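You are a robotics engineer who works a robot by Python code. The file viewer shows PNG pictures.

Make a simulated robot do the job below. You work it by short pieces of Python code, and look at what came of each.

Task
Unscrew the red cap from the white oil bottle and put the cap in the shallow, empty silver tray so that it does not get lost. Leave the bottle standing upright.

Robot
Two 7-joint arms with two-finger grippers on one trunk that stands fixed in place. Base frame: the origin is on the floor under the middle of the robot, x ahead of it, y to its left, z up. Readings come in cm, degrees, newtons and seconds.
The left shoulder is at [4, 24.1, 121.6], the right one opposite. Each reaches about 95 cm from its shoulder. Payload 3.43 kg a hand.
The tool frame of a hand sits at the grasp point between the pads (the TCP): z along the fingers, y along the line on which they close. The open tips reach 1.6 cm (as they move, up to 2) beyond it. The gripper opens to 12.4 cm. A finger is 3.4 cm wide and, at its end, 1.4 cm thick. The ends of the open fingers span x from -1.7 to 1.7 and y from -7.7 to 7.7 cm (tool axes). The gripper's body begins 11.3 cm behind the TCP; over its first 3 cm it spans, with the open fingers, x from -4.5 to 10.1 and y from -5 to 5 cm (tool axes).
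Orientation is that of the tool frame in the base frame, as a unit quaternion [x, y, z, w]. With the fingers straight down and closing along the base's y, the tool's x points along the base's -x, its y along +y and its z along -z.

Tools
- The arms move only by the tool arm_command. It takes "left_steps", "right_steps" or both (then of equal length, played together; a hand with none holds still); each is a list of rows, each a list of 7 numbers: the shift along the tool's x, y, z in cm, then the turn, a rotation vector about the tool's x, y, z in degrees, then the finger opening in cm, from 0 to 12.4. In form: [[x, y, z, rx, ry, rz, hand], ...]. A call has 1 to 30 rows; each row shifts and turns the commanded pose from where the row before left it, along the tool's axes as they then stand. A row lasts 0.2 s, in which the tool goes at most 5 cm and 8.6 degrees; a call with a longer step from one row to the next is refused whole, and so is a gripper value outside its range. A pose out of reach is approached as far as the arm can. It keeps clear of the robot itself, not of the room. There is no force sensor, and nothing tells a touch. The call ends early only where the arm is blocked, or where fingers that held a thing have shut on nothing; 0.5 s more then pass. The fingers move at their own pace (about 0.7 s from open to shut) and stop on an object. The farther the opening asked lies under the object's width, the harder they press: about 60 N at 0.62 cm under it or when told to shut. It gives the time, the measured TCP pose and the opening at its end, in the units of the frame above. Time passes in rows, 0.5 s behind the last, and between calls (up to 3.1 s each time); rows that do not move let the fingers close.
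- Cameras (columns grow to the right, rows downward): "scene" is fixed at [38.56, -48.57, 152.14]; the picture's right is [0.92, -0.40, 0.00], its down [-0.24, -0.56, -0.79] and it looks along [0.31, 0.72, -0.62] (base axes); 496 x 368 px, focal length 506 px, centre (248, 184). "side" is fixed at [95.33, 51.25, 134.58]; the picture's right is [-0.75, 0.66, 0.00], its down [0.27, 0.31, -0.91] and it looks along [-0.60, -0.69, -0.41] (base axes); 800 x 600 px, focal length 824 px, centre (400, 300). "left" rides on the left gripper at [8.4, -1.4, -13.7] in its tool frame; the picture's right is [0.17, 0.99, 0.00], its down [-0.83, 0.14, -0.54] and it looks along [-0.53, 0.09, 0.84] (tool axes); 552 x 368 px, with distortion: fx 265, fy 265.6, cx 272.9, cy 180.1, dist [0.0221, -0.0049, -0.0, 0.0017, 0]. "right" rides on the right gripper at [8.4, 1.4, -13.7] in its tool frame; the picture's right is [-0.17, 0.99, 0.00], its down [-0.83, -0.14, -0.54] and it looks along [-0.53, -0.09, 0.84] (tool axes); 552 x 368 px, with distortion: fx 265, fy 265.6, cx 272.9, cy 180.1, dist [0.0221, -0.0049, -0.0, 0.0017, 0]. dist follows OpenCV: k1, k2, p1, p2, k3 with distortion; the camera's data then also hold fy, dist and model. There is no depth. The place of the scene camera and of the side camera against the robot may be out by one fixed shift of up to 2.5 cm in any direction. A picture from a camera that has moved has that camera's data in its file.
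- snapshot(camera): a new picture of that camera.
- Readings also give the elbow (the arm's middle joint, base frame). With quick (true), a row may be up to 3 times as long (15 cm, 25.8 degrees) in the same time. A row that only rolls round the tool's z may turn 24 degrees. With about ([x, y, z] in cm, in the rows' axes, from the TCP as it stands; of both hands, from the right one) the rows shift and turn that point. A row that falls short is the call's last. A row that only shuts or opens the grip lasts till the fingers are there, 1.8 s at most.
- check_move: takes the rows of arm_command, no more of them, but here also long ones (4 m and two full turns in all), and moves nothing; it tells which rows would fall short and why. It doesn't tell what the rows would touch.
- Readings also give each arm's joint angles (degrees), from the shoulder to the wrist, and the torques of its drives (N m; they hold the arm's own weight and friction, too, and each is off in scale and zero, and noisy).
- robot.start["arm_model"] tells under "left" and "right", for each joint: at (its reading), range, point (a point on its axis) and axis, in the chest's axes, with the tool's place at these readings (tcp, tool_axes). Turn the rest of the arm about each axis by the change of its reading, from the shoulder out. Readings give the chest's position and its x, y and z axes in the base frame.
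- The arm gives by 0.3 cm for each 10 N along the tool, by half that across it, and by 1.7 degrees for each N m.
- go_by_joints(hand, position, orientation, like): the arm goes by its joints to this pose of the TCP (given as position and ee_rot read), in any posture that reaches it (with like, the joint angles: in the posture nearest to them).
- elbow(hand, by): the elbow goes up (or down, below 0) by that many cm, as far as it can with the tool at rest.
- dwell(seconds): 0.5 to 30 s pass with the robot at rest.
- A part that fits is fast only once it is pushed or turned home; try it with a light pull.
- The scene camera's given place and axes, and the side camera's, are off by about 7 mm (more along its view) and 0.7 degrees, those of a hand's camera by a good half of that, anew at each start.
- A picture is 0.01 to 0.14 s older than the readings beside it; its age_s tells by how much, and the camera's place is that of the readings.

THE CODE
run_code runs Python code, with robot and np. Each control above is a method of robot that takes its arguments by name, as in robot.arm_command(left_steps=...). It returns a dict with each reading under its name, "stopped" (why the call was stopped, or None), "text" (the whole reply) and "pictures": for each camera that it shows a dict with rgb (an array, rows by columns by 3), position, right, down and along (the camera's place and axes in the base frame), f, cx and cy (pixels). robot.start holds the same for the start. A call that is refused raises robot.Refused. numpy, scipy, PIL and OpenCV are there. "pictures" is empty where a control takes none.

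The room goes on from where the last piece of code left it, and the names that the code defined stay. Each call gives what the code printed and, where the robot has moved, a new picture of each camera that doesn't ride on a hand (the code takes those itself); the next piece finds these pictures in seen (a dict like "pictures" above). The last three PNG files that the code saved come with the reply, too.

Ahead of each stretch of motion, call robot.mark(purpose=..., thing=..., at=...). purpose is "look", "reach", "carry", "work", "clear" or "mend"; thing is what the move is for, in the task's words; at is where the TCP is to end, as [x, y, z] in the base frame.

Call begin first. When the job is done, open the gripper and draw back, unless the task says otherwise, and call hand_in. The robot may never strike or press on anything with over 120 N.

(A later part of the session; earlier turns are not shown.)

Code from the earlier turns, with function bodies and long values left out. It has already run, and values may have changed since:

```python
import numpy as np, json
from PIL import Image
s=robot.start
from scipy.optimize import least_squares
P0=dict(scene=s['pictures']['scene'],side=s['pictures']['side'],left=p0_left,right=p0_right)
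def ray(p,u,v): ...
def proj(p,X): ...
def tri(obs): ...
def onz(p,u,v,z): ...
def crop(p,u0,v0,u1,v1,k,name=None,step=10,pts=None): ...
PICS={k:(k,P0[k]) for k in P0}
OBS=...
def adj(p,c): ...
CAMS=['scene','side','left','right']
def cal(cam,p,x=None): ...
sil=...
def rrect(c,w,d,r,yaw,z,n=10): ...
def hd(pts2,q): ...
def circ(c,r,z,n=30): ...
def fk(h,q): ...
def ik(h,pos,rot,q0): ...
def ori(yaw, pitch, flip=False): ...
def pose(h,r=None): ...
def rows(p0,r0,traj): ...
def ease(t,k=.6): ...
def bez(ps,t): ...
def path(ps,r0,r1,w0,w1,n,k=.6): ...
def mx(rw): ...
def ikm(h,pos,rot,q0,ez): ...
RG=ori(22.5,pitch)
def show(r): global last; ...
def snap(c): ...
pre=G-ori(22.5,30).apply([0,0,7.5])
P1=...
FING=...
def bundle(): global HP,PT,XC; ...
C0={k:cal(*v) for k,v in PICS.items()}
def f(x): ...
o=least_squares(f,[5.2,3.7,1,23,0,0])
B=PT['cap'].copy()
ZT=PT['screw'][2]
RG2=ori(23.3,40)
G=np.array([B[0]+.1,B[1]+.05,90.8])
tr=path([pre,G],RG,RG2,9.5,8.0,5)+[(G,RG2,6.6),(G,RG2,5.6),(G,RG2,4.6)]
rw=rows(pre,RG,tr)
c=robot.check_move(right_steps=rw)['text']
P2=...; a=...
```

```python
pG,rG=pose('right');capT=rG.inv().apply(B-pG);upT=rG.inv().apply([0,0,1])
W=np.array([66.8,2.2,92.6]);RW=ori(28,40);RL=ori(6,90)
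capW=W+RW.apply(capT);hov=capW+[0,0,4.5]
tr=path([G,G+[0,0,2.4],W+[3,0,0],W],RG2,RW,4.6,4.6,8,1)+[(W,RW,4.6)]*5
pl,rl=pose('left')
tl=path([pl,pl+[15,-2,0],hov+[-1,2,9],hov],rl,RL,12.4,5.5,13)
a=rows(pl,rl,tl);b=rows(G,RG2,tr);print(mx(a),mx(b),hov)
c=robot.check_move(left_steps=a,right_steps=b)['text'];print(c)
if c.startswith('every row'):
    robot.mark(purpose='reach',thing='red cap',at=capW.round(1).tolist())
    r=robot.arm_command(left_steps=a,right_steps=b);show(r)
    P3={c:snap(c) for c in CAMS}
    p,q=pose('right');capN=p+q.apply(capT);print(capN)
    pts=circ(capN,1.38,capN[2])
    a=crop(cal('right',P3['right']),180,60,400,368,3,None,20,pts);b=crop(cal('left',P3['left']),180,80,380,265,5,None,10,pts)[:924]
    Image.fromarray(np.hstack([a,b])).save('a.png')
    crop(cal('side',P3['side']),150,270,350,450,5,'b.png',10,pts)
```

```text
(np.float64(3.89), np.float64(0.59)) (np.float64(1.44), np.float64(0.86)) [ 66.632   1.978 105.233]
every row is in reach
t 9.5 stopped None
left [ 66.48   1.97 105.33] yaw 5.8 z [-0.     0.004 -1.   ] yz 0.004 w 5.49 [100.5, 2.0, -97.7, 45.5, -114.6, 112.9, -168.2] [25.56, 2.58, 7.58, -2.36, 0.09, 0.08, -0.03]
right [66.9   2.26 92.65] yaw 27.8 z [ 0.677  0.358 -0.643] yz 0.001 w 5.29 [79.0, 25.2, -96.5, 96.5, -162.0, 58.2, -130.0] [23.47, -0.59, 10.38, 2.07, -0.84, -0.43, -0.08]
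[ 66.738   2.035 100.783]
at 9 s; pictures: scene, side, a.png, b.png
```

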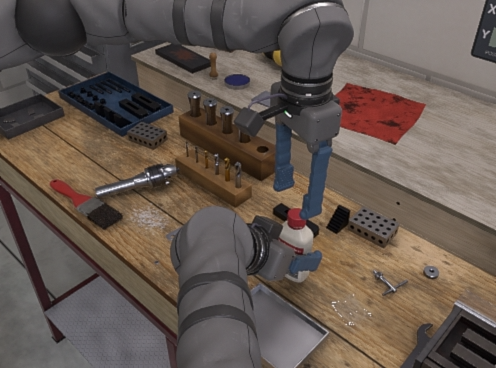

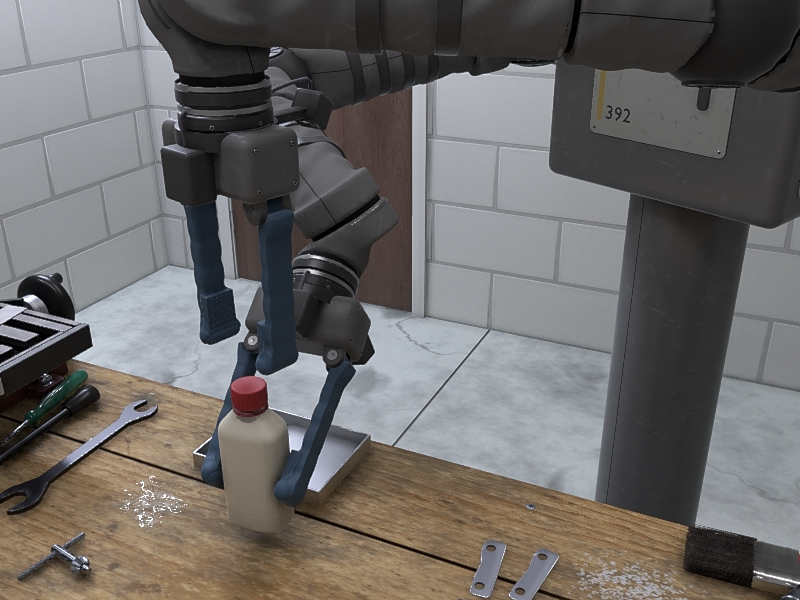

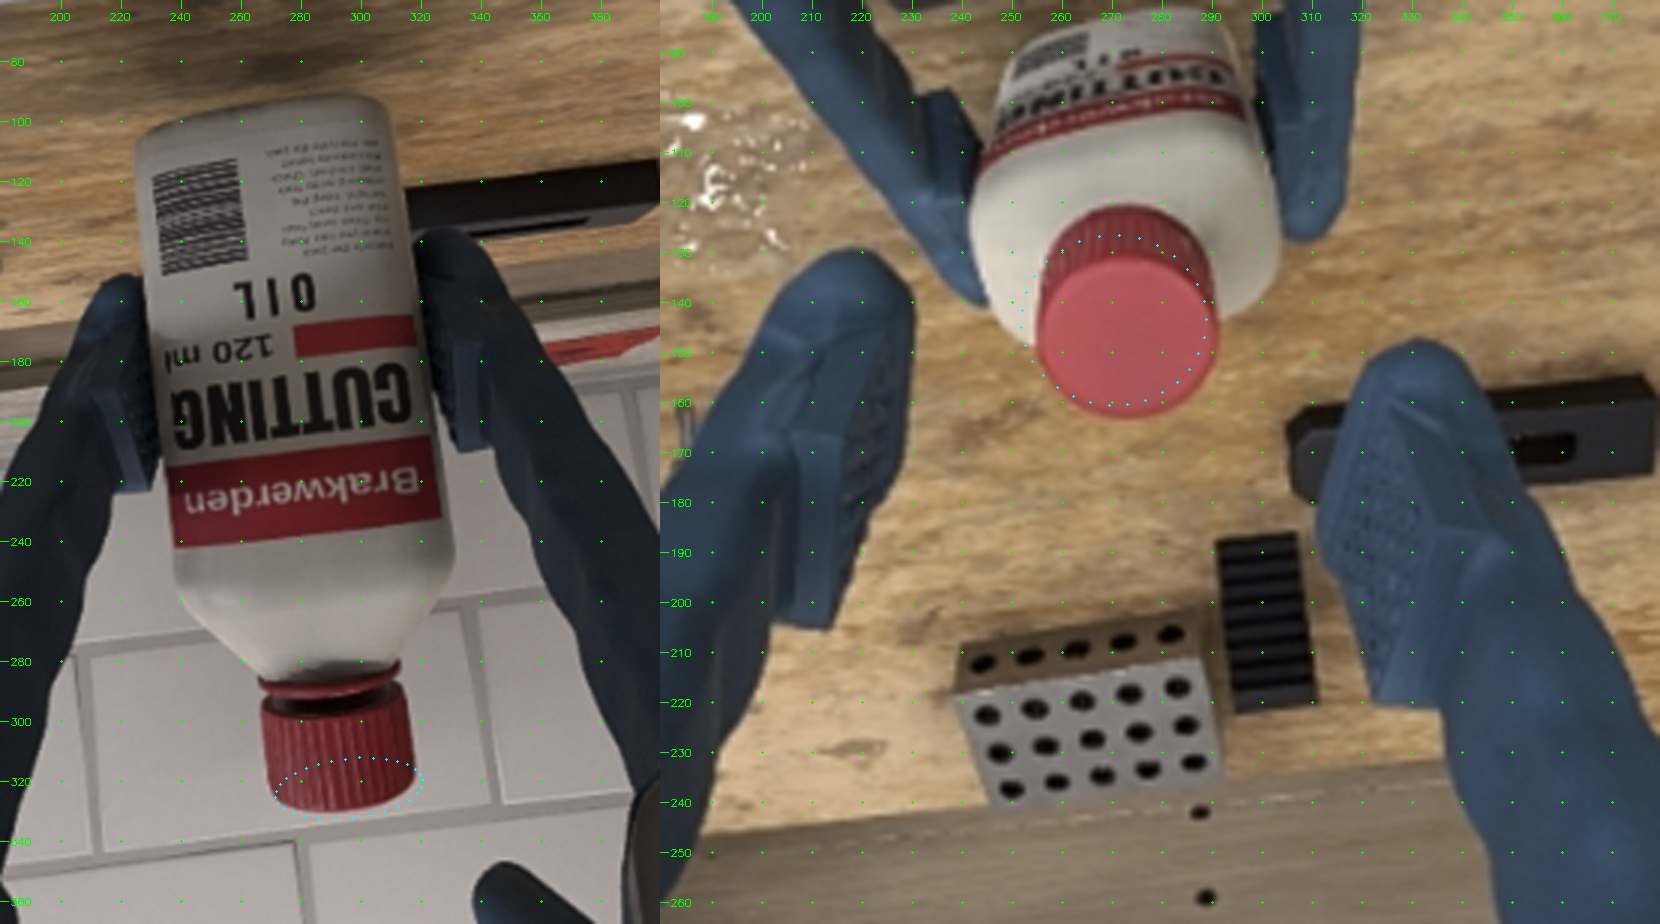

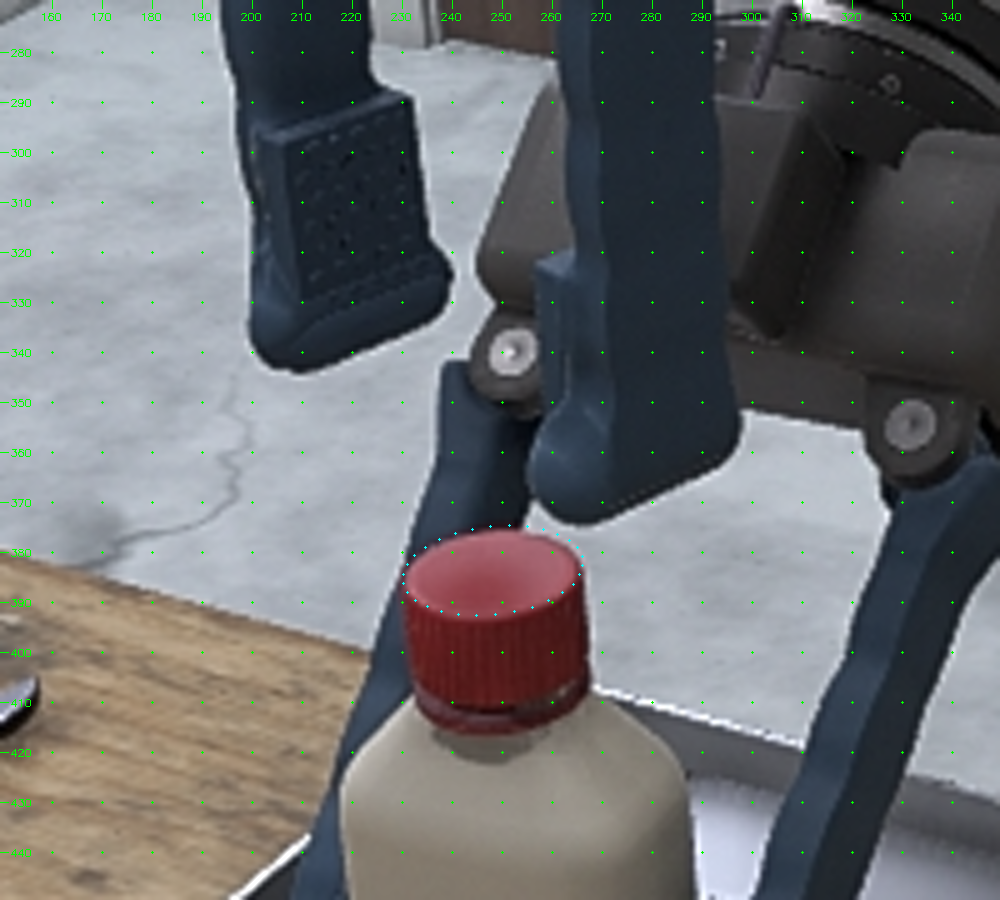

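```python
pm,rm=pose('left')
cl=cal('left',P3['left']);cs=cal('side',P3['side'])
for nm,pp,(p_,r_) in (('0',P0['left'],pose('left',s)),('3',P3['left'],(pm,rm))):
    print(nm,r_.inv().apply(pp['position']-p_),r_.inv().apply(pp['along']))
dl={(1,-1):(215.8,166.6),(-1,-1):(214,205.5),(1,1):(334.3,184.8),(-1,1):(322.5,220.3)}
ds={(-1,-1):(206.5,297),(1,-1):(232,289),(-1,1):(256.5,322.5)}
def f(x):
    H=np.array([1.2,x[0],x[1]]);c=x[2:5];sh=x[5]*cs['right']+x[6]*cs['down']
    a=proj(cl,pm+rm.apply([H*[i,j,1] for i,j in dl]+[c]))-np.array(list(dl.values())+[(273.3,147.4)])
    b=proj(cs,hov+sh+RL.apply([H*[i,j,1] for i,j in ds]+[c]))-np.array(list(ds.values())+[(248.2,383.8)])
    return np.r_[a.ravel(),b.ravel()]
o=least_squares(f,[2.8,-2.2,0,0,4.5,0,0]);print(o.x,o.fun.round(1));print(hov+RL.apply(o.x[2:5]),capW)
# cap height from the right hand picture
cr=cal('right',P2['right'])
for nm,uv in (('top',(295.5,329)),('cap bottom',(291.5,297)),('ring',(290,289))):
    o_,r_=ray(cr,*uv);n=np.array([np.cos(np.radians(23.3)),np.sin(np.radians(23.3)),0]);t=((B-o_)@n-1.38)/(r_@n);print(nm,o_+t*r_)
crop(cal('scene',P3['scene']),255,150,345,260,9,'a.png',10,np.vstack([circ(capW,1.38,capW[2]),hov+RL.apply([[i*1.2,j*3.4,2.0] for i in(-1,1) for j in(-1,1)])]))
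crop(cs,150,270,350,450,5,'b.png',10,hov+RL.apply([[i,j*3.4,z] for i in(-1,-.5,0,.5,1) for j in(-1,1) for z in (0,2)]))
```

```text
0 [  8.593  -1.42  -13.747] [-0.531  0.089  0.843]
3 [  8.415  -1.265 -13.557] [-0.532  0.091  0.842]
[ 3.021 -2.237 -0.393  0.244  4.312  0.151 -0.021] [-2.7  0.8 -2.9 -0.  -2.4 -0.4 -2.8 -0.7 -0.3  0.3 -0.2  1.1  0.2 -0.3 -0.4 -0.8  0.4  0.1]
[ 66.998   2.262 100.921] [ 66.632   1.978 100.733]
top [71.665  1.584 98.908]
cap bottom [71.663  1.587 97.351]
ring [71.673  1.564 96.95 ]
at 9 s; pictures: a.png, b.png
```

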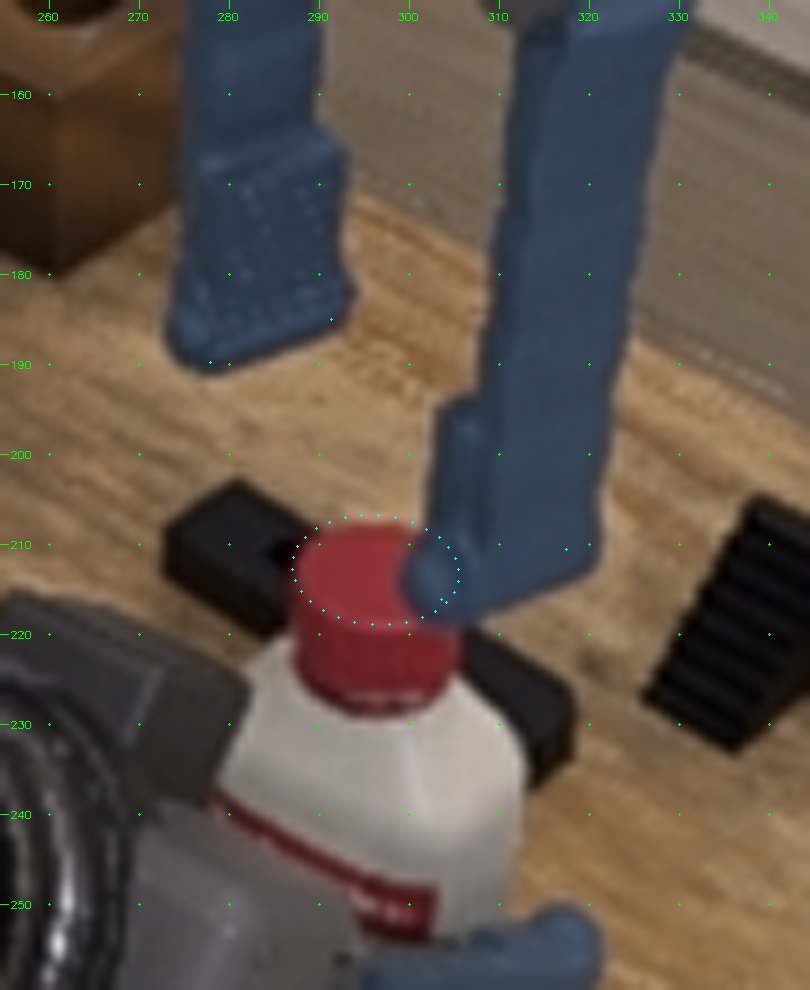

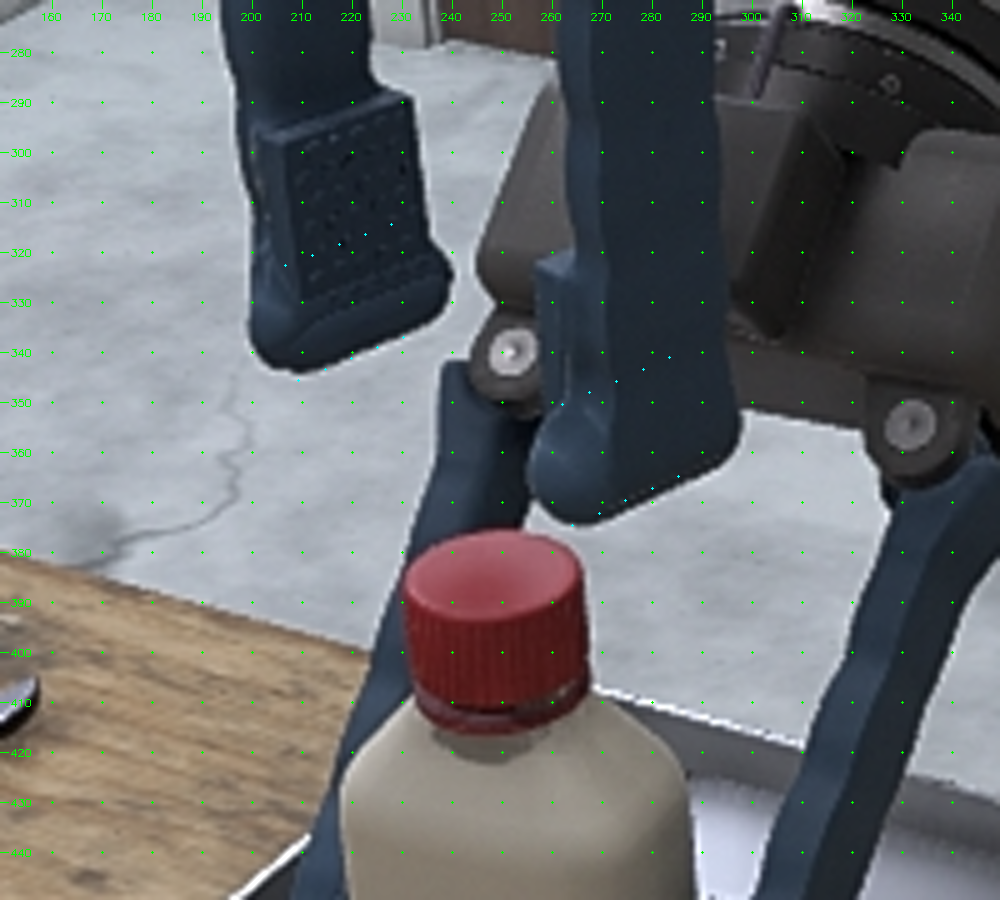

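```python
cc=cal('scene',P3['scene'])
dc={(1,1):(276.5,168.3),(-1,1):(293,166),(1,-1):(303.3,194.5)}
def f(x):
    H=np.array([1.2,x[0],x[1]]);c=x[2:5];out=[x[5:]/.2]
    for i,(cm,d,uv) in enumerate(((cl,dl,(273.3,147.4)),(cs,ds,(248.2,383.8)),(cc,dc,(296.5,213.3)))):
        out.append((proj(cm,hov+x[5+3*i:8+3*i]+RL.apply([H*[a,b,1] for a,b in d]+[c]))-np.array(list(d.values())+[uv])).ravel()/.6)
    return np.concatenate(out)
o=least_squares(f,[2.8,-2.2,0,0,4.5]+[0]*9);print(o.x,o.fun.round(1));print(hov+RL.apply(o.x[2:5]),capW)
print('tcp from camera place',P3['left']['position']-RL.apply([8.4,-1.4,-13.7]),hov)
print('right',P3['right']['position']-RW.apply([8.4,1.4,-13.7]),W,P2['right']['position']-RG2.apply([8.4,1.4,-13.7]),G)
print(tri([(cl,273.3,147.4),(cs,248.2,383.8),(cc,296.5,213.3)]))
```

```text
[ 3.087 -2.117 -0.369  0.126  4.503 -0.044  0.164  0.014 -0.185  0.005  0.083 -0.287 -0.081 -0.097] [-0.2  0.8  0.1 -0.9  0.   0.4 -1.4 -0.4 -0.5 -0.2  2.5 -0.7 -0.1  0.8 -0.5  0.2 -2.  -0.4 -0.2 -0.7  1.6 -0.2 -0.8  0.6 -0.9  0.   0.3  3.2  3.1
 -1.1 -1.1 -1.2 -1.5 -0.3 -0.8]
[ 66.986   2.142 100.731] [ 66.632   1.978 100.733]
tcp from camera place [ 66.448   2.07  105.18 ] [ 66.632   1.978 105.233]
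right [66.941  2.226 92.659] [66.8  2.2 92.6] [73.162  2.221 90.909] [73.061  2.112 90.8  ]
(array([ 66.809,   2.157, 100.714]), [0.21, 0.11, 0.22])
at 9 s; pictures: none, as the robot has not moved
```

```python
CG=np.array([66.9,2.12,100.93])
tl=path([hov,CG+[0,0,2],CG],RL,RL,5.5,4.3,4,1)
a=rows(hov,RL,tl)
robot.mark(purpose='reach',thing='red cap',at=CG.round(1).tolist())
r=robot.arm_command(left_steps=a);show(r)
def views(name='a.png'):
    P={c:snap(c) for c in CAMS}
    a=crop(P['right'],215,218,375,368,5);b=crop(P['left'],195,100,355,250,5)
    c=crop(P['side'],170,310,330,460,5);d=crop(P['scene'],256,170,336,245,10)
    Image.fromarray(np.vstack([np.hstack([a,b]),np.hstack([c,d])])).save(name)
    return P
P4=views()
print(P4['left']['position']-RL.apply([8.4,-1.4,-13.7]))
```

```text
t 10.9 stopped None
left [ 66.69   2.15 101.01] yaw 5.8 z [-0.004  0.006 -1.   ] yz 0.006 w 4.19 [96.7, 2.2, -97.9, 45.8, -115.0, 108.9, -166.1] [26.83, 0.85, 7.4, -2.49, 0.31, 0.12, -0.11]
right [66.91  2.25 92.64] yaw 27.8 z [ 0.677  0.358 -0.643] yz 0.001 w 5.29 [79.0, 25.2, -96.5, 96.5, -162.0, 58.2, -130.0] [23.85, -1.06, 10.47, 1.95, -0.84, -0.46, -0.1]
[ 66.768   2.07  101.04 ]
at 11 s; pictures: scene, side, a.png
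```

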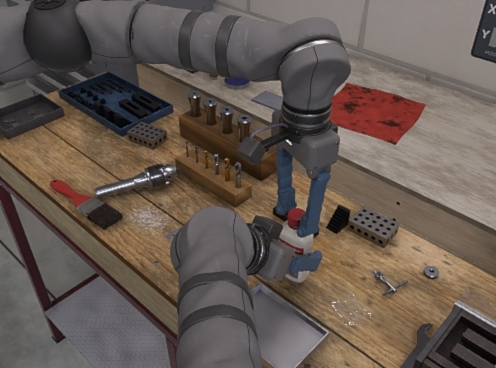

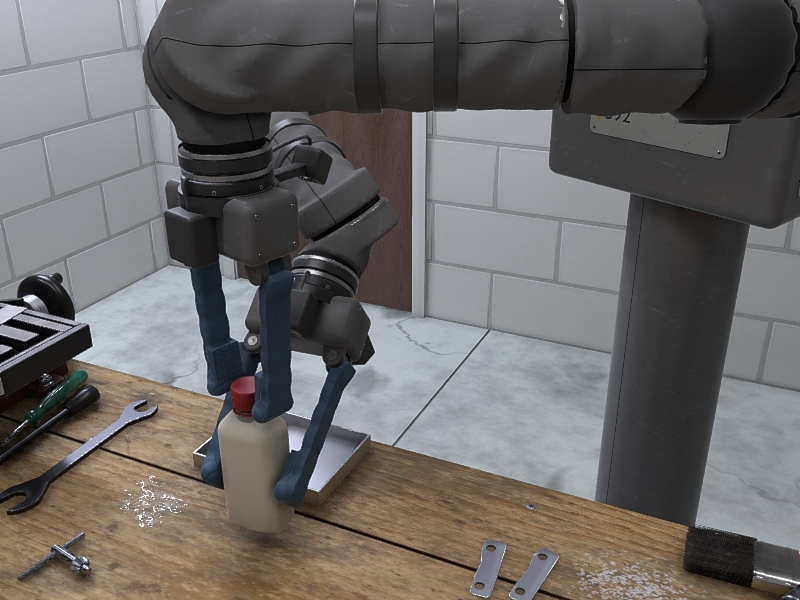

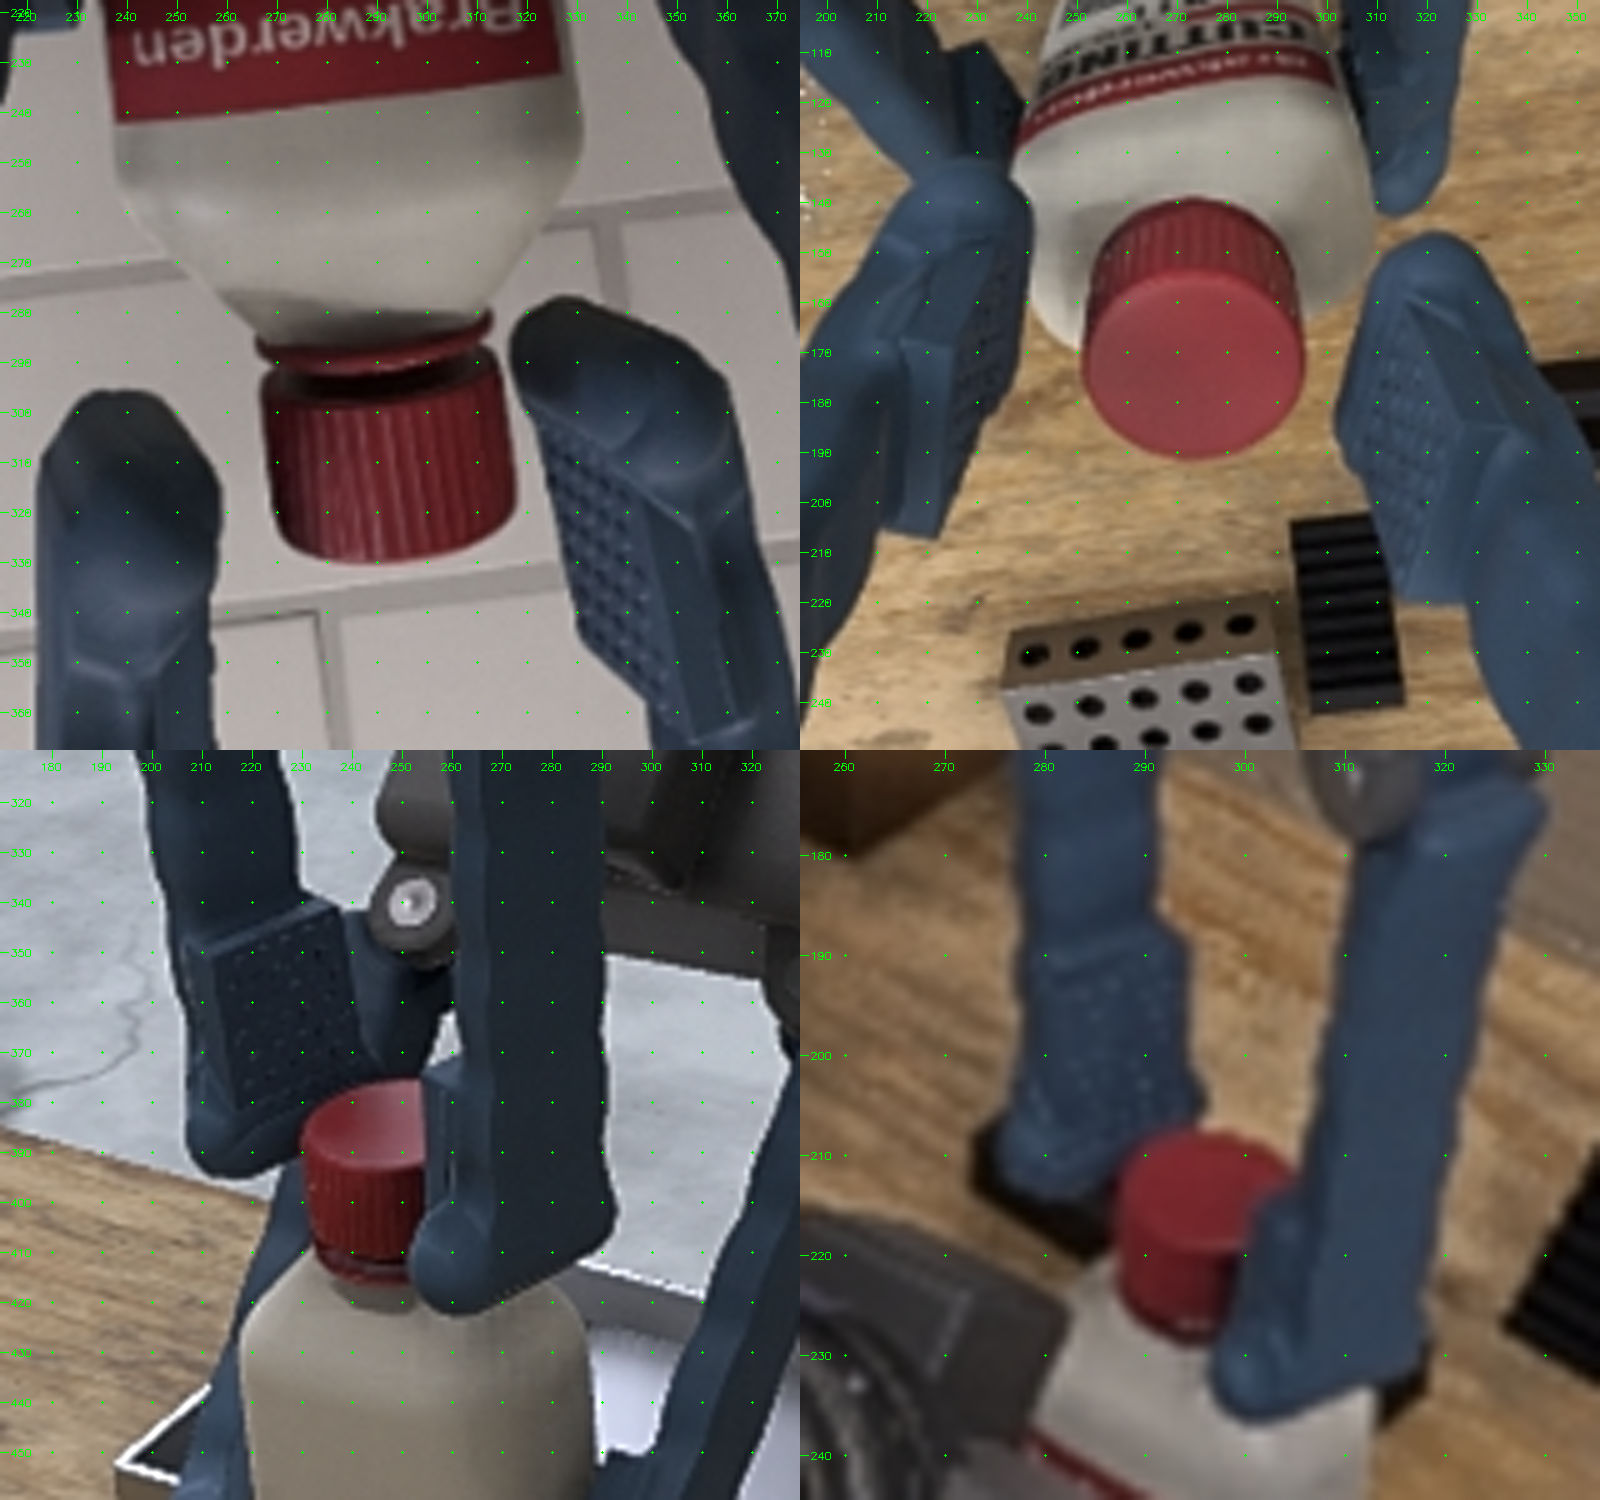

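```python
CG2=CG+[.1,0,-.1]
a=rows(CG,RL,[(CG2,RL,3.3),(CG2,RL,1.9)])+[[0,0,0,0,0,0,1.9]]+[[0,0,-d*.0007,0,0,-d,1.9] for d in (6,10,12,12)]
robot.mark(purpose='work',thing='red cap',at=CG2.round(1).tolist())
r=robot.arm_command(left_steps=a);show(r)
P5=views()
```

```text
t 13.1 stopped None
left [ 66.85   2.15 100.96] yaw 45.9 z [-0.002  0.006 -1.   ] yz 0.006 w 2.76 [95.1, 2.4, -93.8, 45.9, -120.2, 111.2, -126.9] [26.24, 0.2, 7.49, -0.73, 0.48, 0.06, 0.0]
right [66.91  2.23 92.64] yaw 27.9 z [ 0.675  0.36  -0.644] yz 0.003 w 5.29 [79.0, 25.3, -96.4, 96.5, -161.8, 58.1, -130.0] [23.98, -1.4, 10.76, 2.58, -0.94, -0.76, -0.1]
at 13 s; pictures: scene, side, a.png
```

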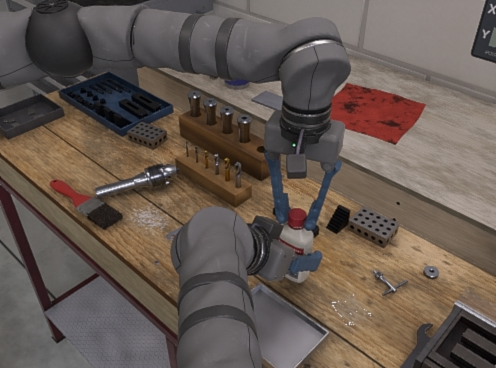

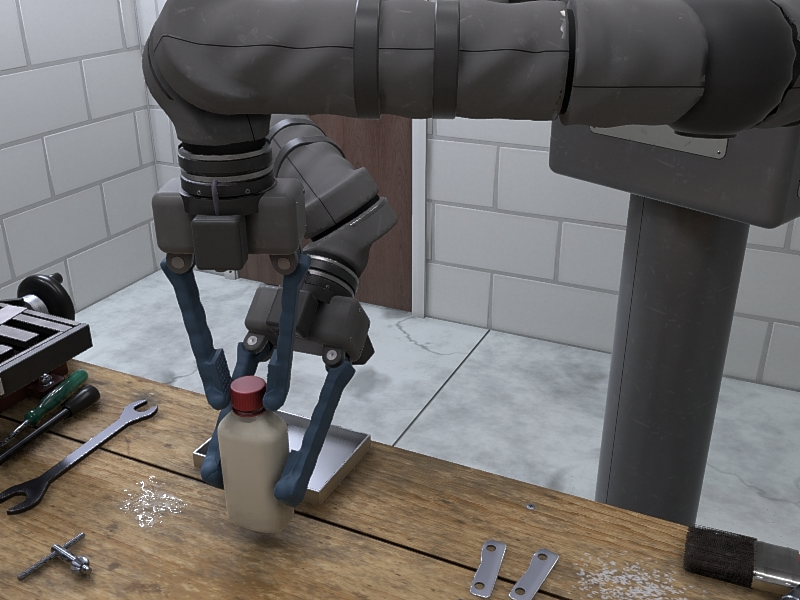

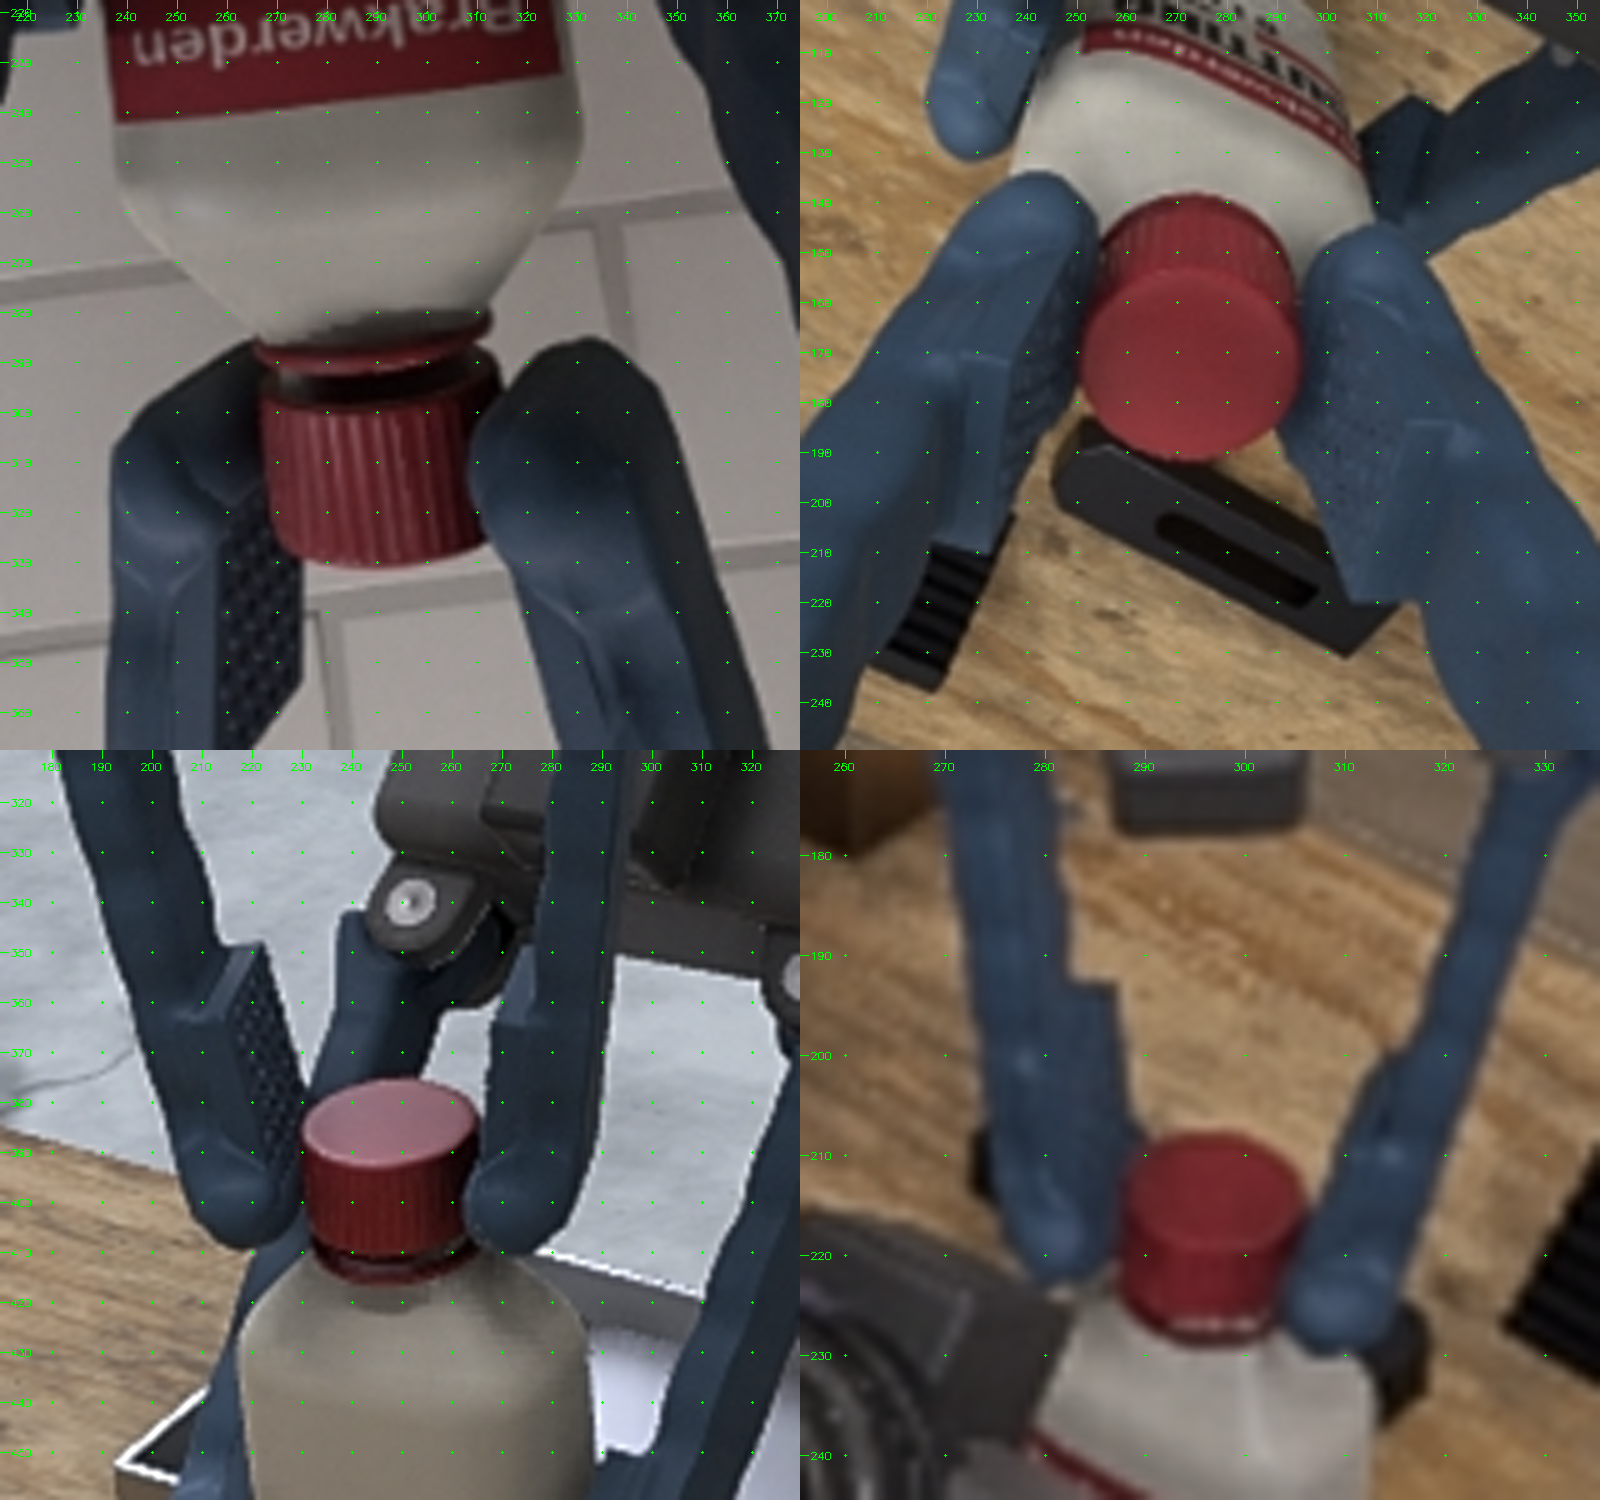

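```python
ds_=[14]+[24]*11+[12]
a=[[0,0,-d*.001,0,0,-d,1.9] for d in ds_]
c=robot.check_move(left_steps=a)['text'];print(c)
if c.startswith('every row'):
    robot.mark(purpose='work',thing='red cap',at=(CG2+[0,0,.3]).round(1).tolist())
    try:
        r=robot.arm_command(left_steps=a);show(r);P6=views()
    except robot.Refused as e: print(e)
```

```text
every row is in reach
t 16.2 stopped None
left [ 66.83   2.04 101.2 ] yaw -23.9 z [-0.004  0.001 -1.   ] yz -0.001 w 2.76 [88.3, 1.9, -75.9, 45.8, -143.4, 122.6, 156.6] [25.52, 0.77, 7.04, 1.22, -0.02, -0.02, 0.01]
right [66.91  2.27 92.64] yaw 28.0 z [ 0.676  0.361 -0.642] yz 0.001 w 5.29 [79.0, 25.2, -96.5, 96.5, -161.8, 58.2, -130.1] [23.99, -1.34, 10.16, 2.17, -0.91, -0.4, -0.08]
at 16 s; pictures: scene, side, a.png
```

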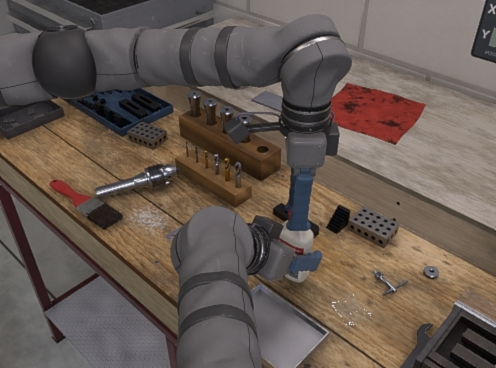

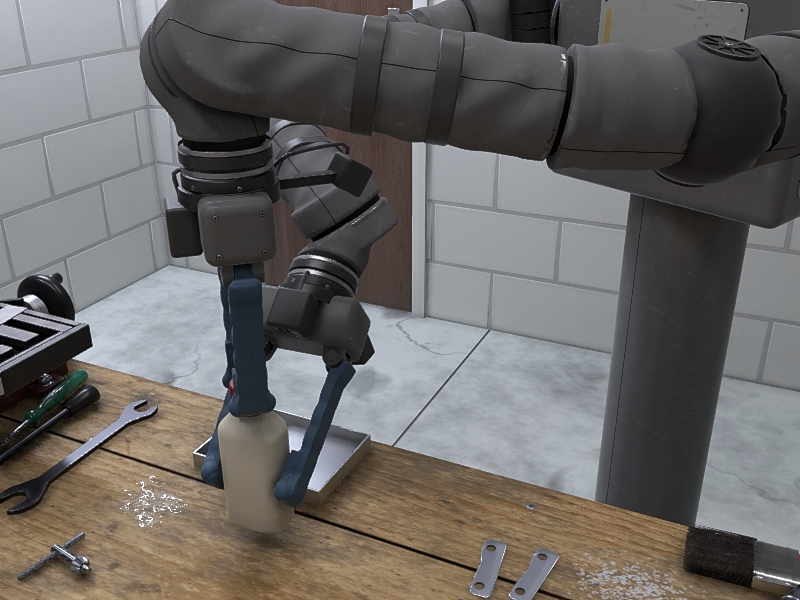

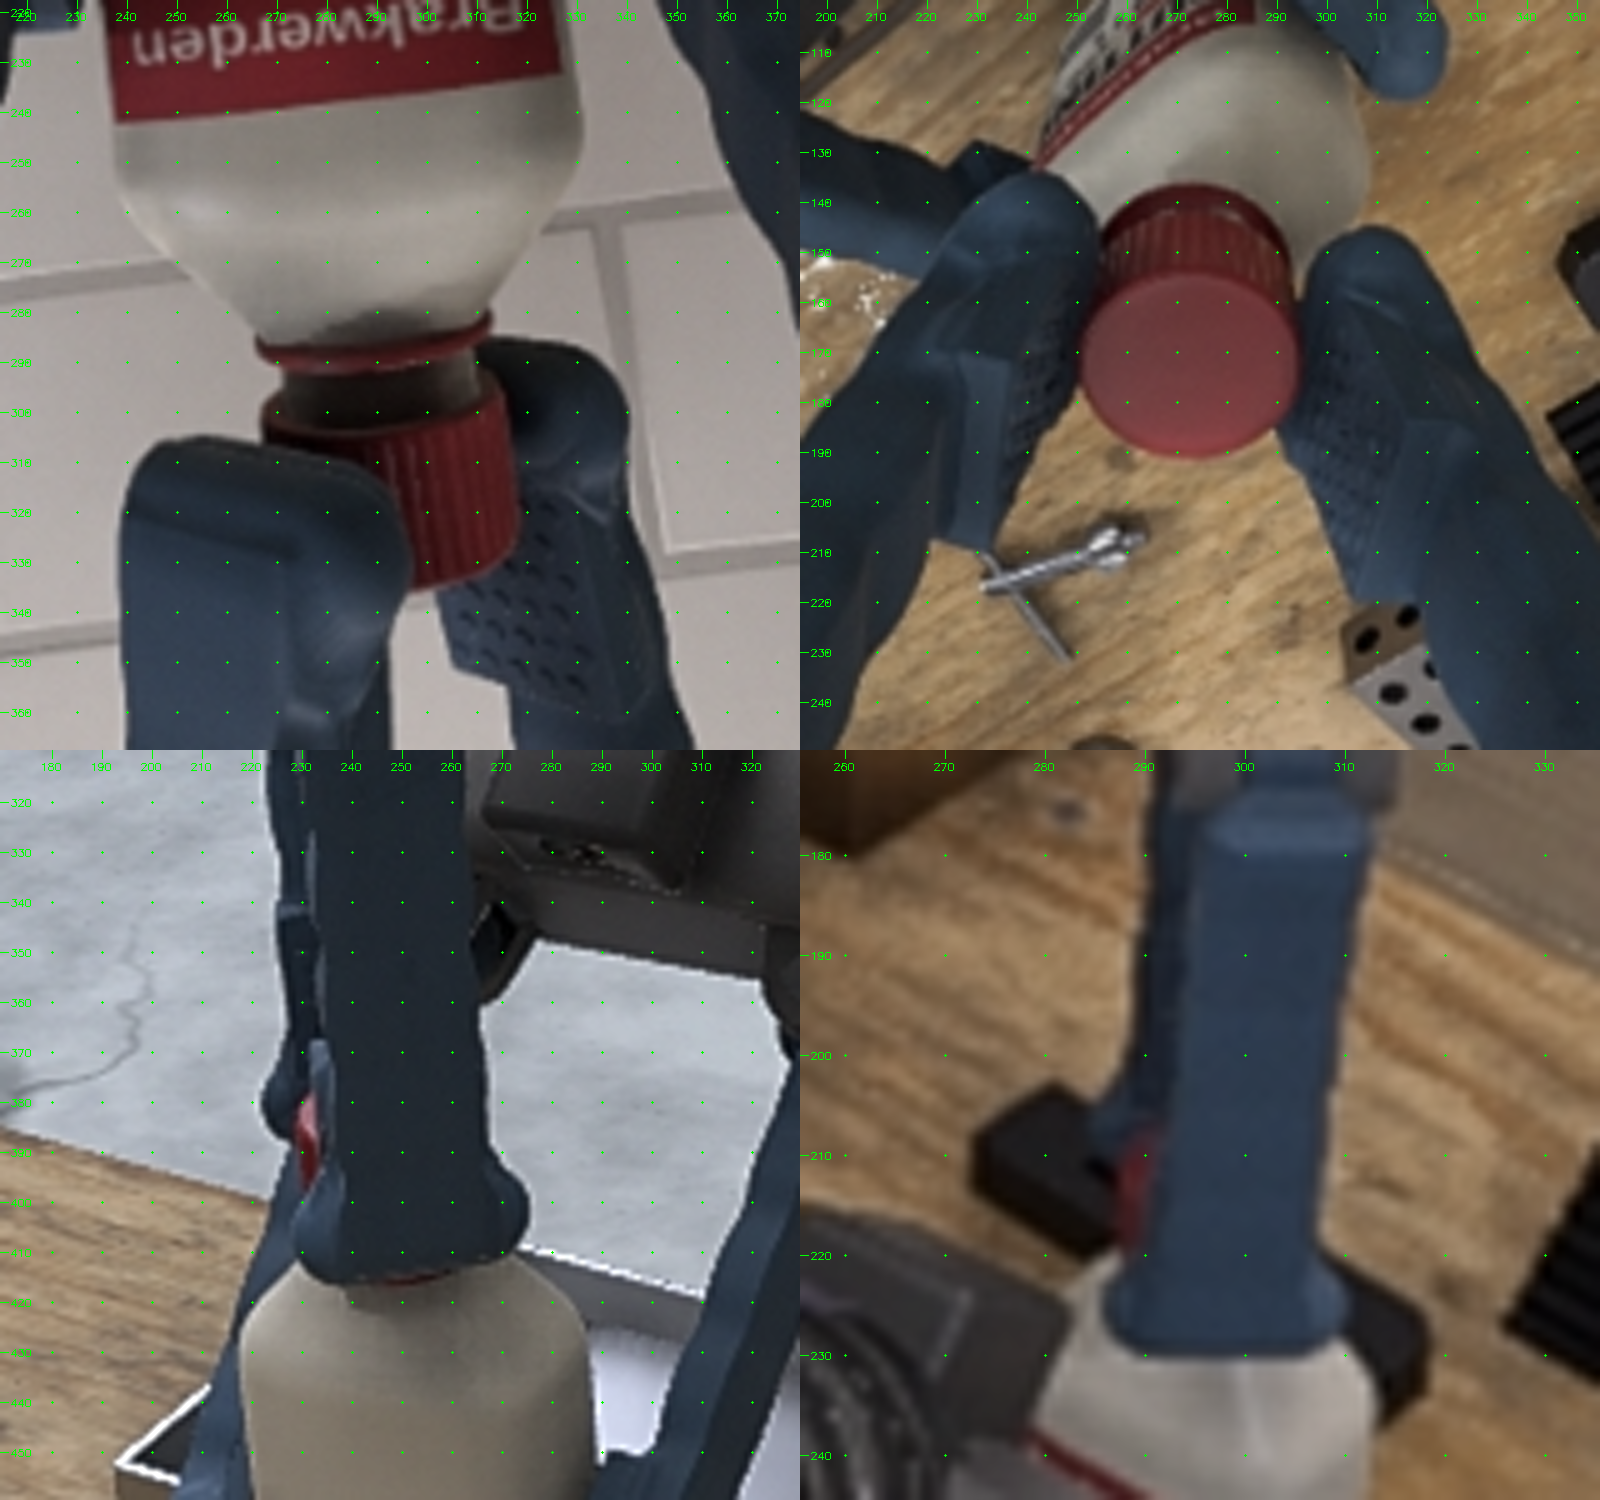

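```python
robot.mark(purpose='work',thing='red cap',at=(CG2+[0,0,.72]).round(1).tolist())
r=robot.arm_command(left_steps=[[0,0,-.1,0,0,-8,1.9],[0,0,-.3,0,0,-2,1.9]]);show(r);P7=views()
```

```text
t 17.0 stopped None
left [ 66.84   2.09 101.58] yaw -13.9 z [-0.002 -0.002 -1.   ] yz -0.002 w 2.76 [88.2, 1.7, -74.9, 45.8, -144.9, 123.7, 165.9] [27.71, 0.24, 7.26, 1.48, 0.29, 0.14, -0.01]
right [66.9   2.25 92.66] yaw 27.7 z [ 0.677  0.357 -0.643] yz 0.002 w 5.29 [79.0, 25.3, -96.4, 96.5, -161.9, 58.2, -130.0] [23.64, -0.87, 10.39, 2.43, -0.9, -0.55, -0.06]
at 17 s; pictures: scene, side, a.png
```

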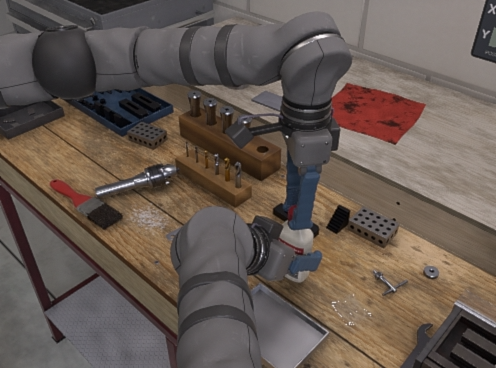

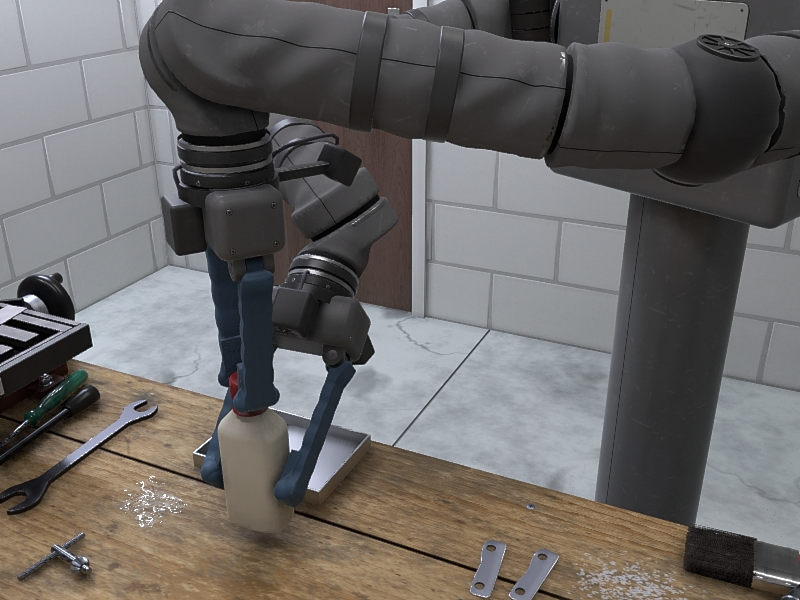

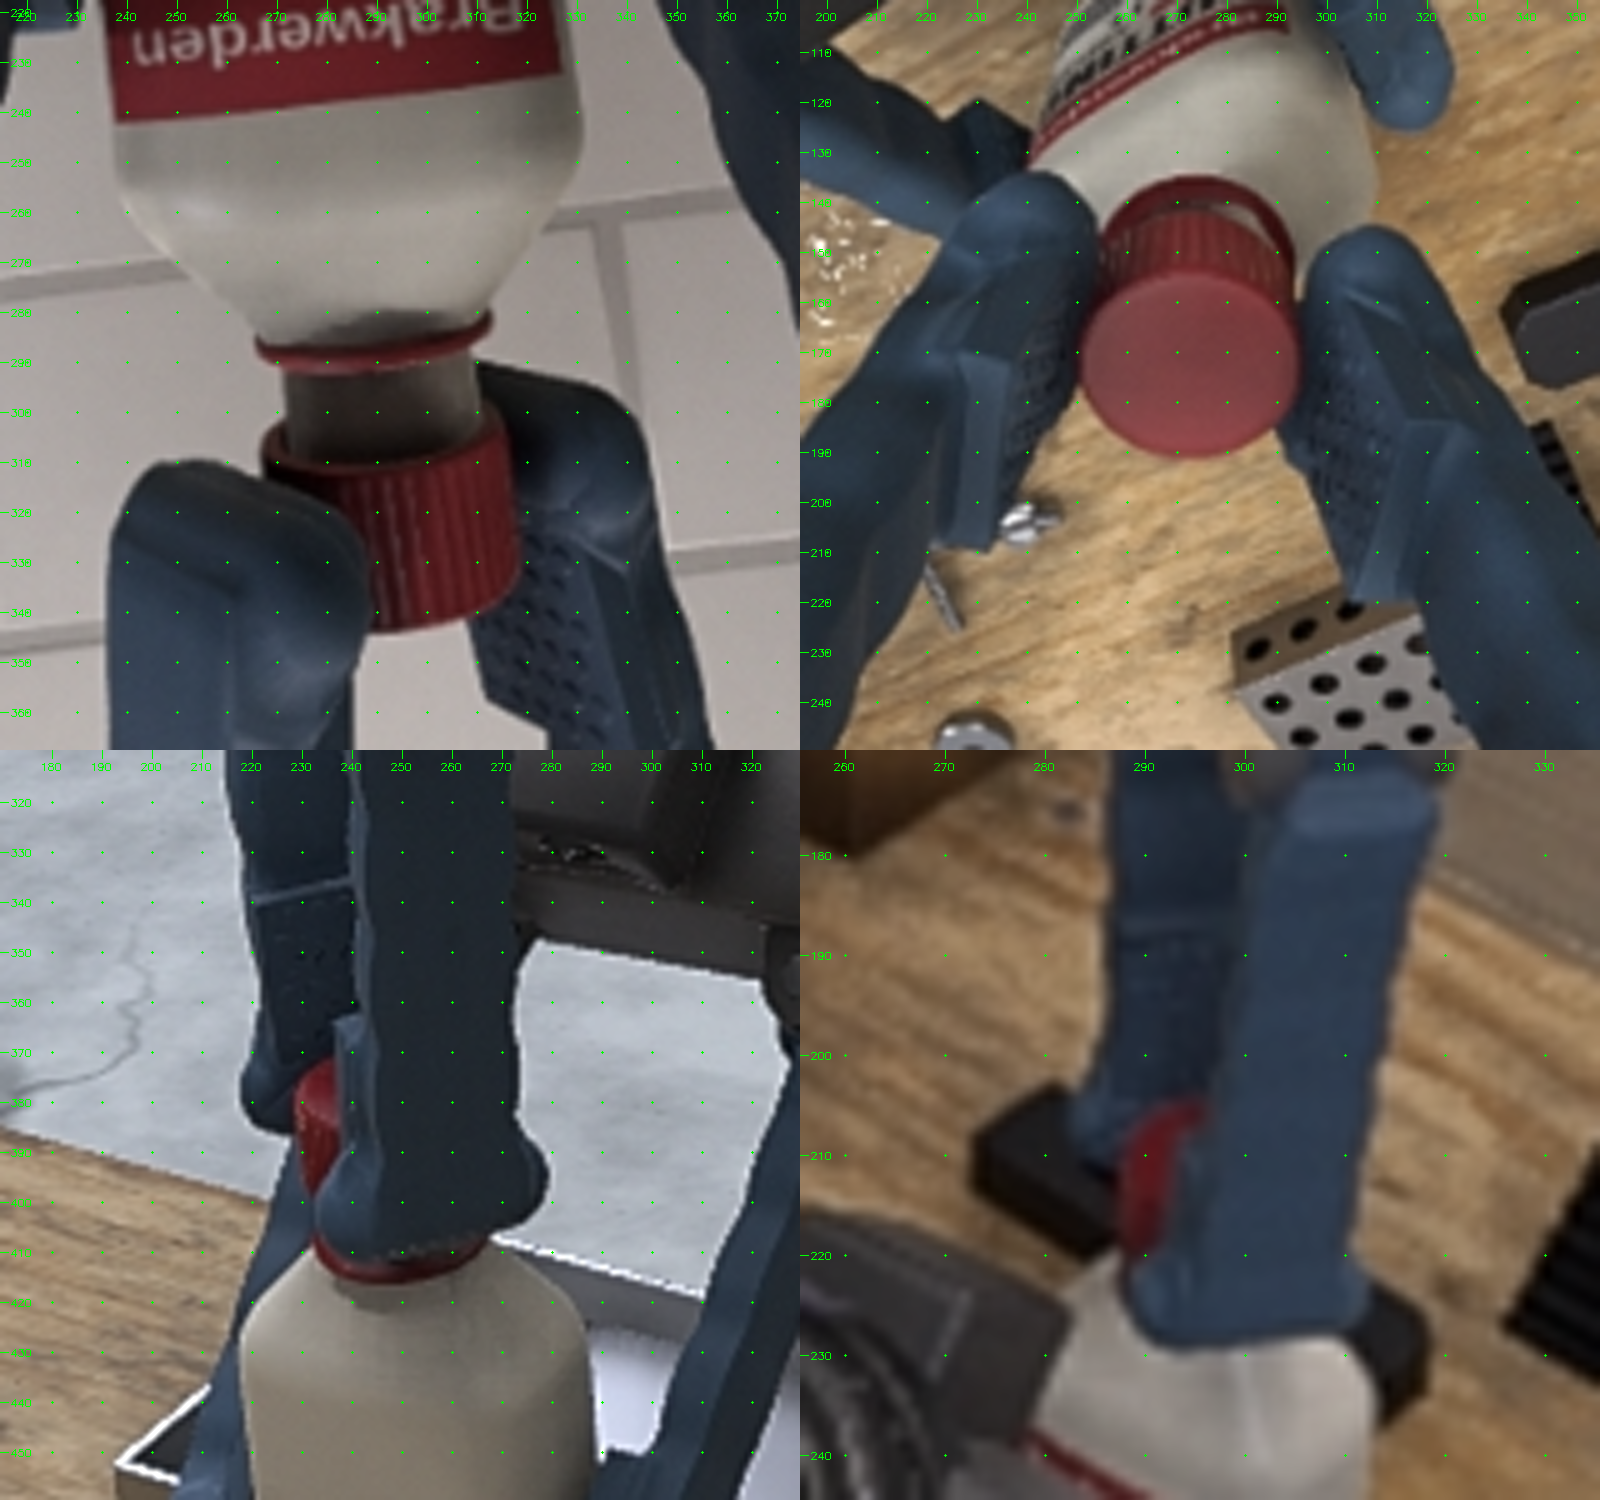

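```python
L0=CG2+[0,0,.028+.29+.4];RL0=ori(-14,90);RL1=ori(-45,90)
L1=np.array([61.5,10.5,105.5])
tl=[(L0+[0,0,.7],RL0,1.9),(L0+[0,0,1.9],RL0,1.9)]+path([L0+[0,0,1.9],L0+[0,0,5],L1+[1.5,-2.5,.5],L1],RL0,RL1,1.9,1.9,7,.2)
GS=G+[0,0,-.1]
tr=[(W,RW,4.6)]*5+path([W,W+[3.5,0,0],GS+[0,0,2.2],GS],RW,RG2,4.6,4.6,10,1)
tl+=[tl[-1]]*(len(tr)-len(tl))
a=rows(L0,RL0,tl);b=rows(W,RW,tr);print(mx(a),mx(b))
c=robot.check_move(left_steps=a,right_steps=b)['text'];print(c)
if c.startswith('every row'):
    robot.mark(purpose='carry',thing='white oil bottle',at=GS.round(1).tolist())
    r=robot.arm_command(left_steps=a,right_steps=b);show(r)
    P8={c:snap(c) for c in CAMS}
    pts=np.vstack([rrect(B,5.33,3.7,1.4,23.3,ZT+.2),circ(B,1.38,B[2]-1.95)])
    a=crop(cal('right',P8['right']),100,0,452,368,2.5,None,20,pts);b=crop(cal('side',P8['side']),110,370,310,600,4,None,20,pts)
    Image.fromarray(np.hstack([a,b])).save('a.png')
```

```text
(np.float64(2.04), np.float64(4.86)) (np.float64(1.19), np.float64(0.7))
every row is in reach
t 20.2 stopped None
left [ 61.38  10.56 105.39] yaw -45.0 z [ 0.  0. -1.] yz 0.0 w 2.76 [91.7, 21.2, -78.7, 74.0, -137.1, 127.4, 142.4] [24.21, 1.37, 9.44, 0.35, 0.2, 0.15, -0.1]
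right [73.29  2.13 90.77] yaw 23.4 z [ 0.705  0.303 -0.641] yz -0.002 w 5.29 [77.7, 18.9, -95.8, 80.9, -158.1, 53.1, -131.6] [24.54, -1.41, 8.41, 1.1, -0.43, -0.16, -0.08]
at 20 s; pictures: scene, side, a.png
```

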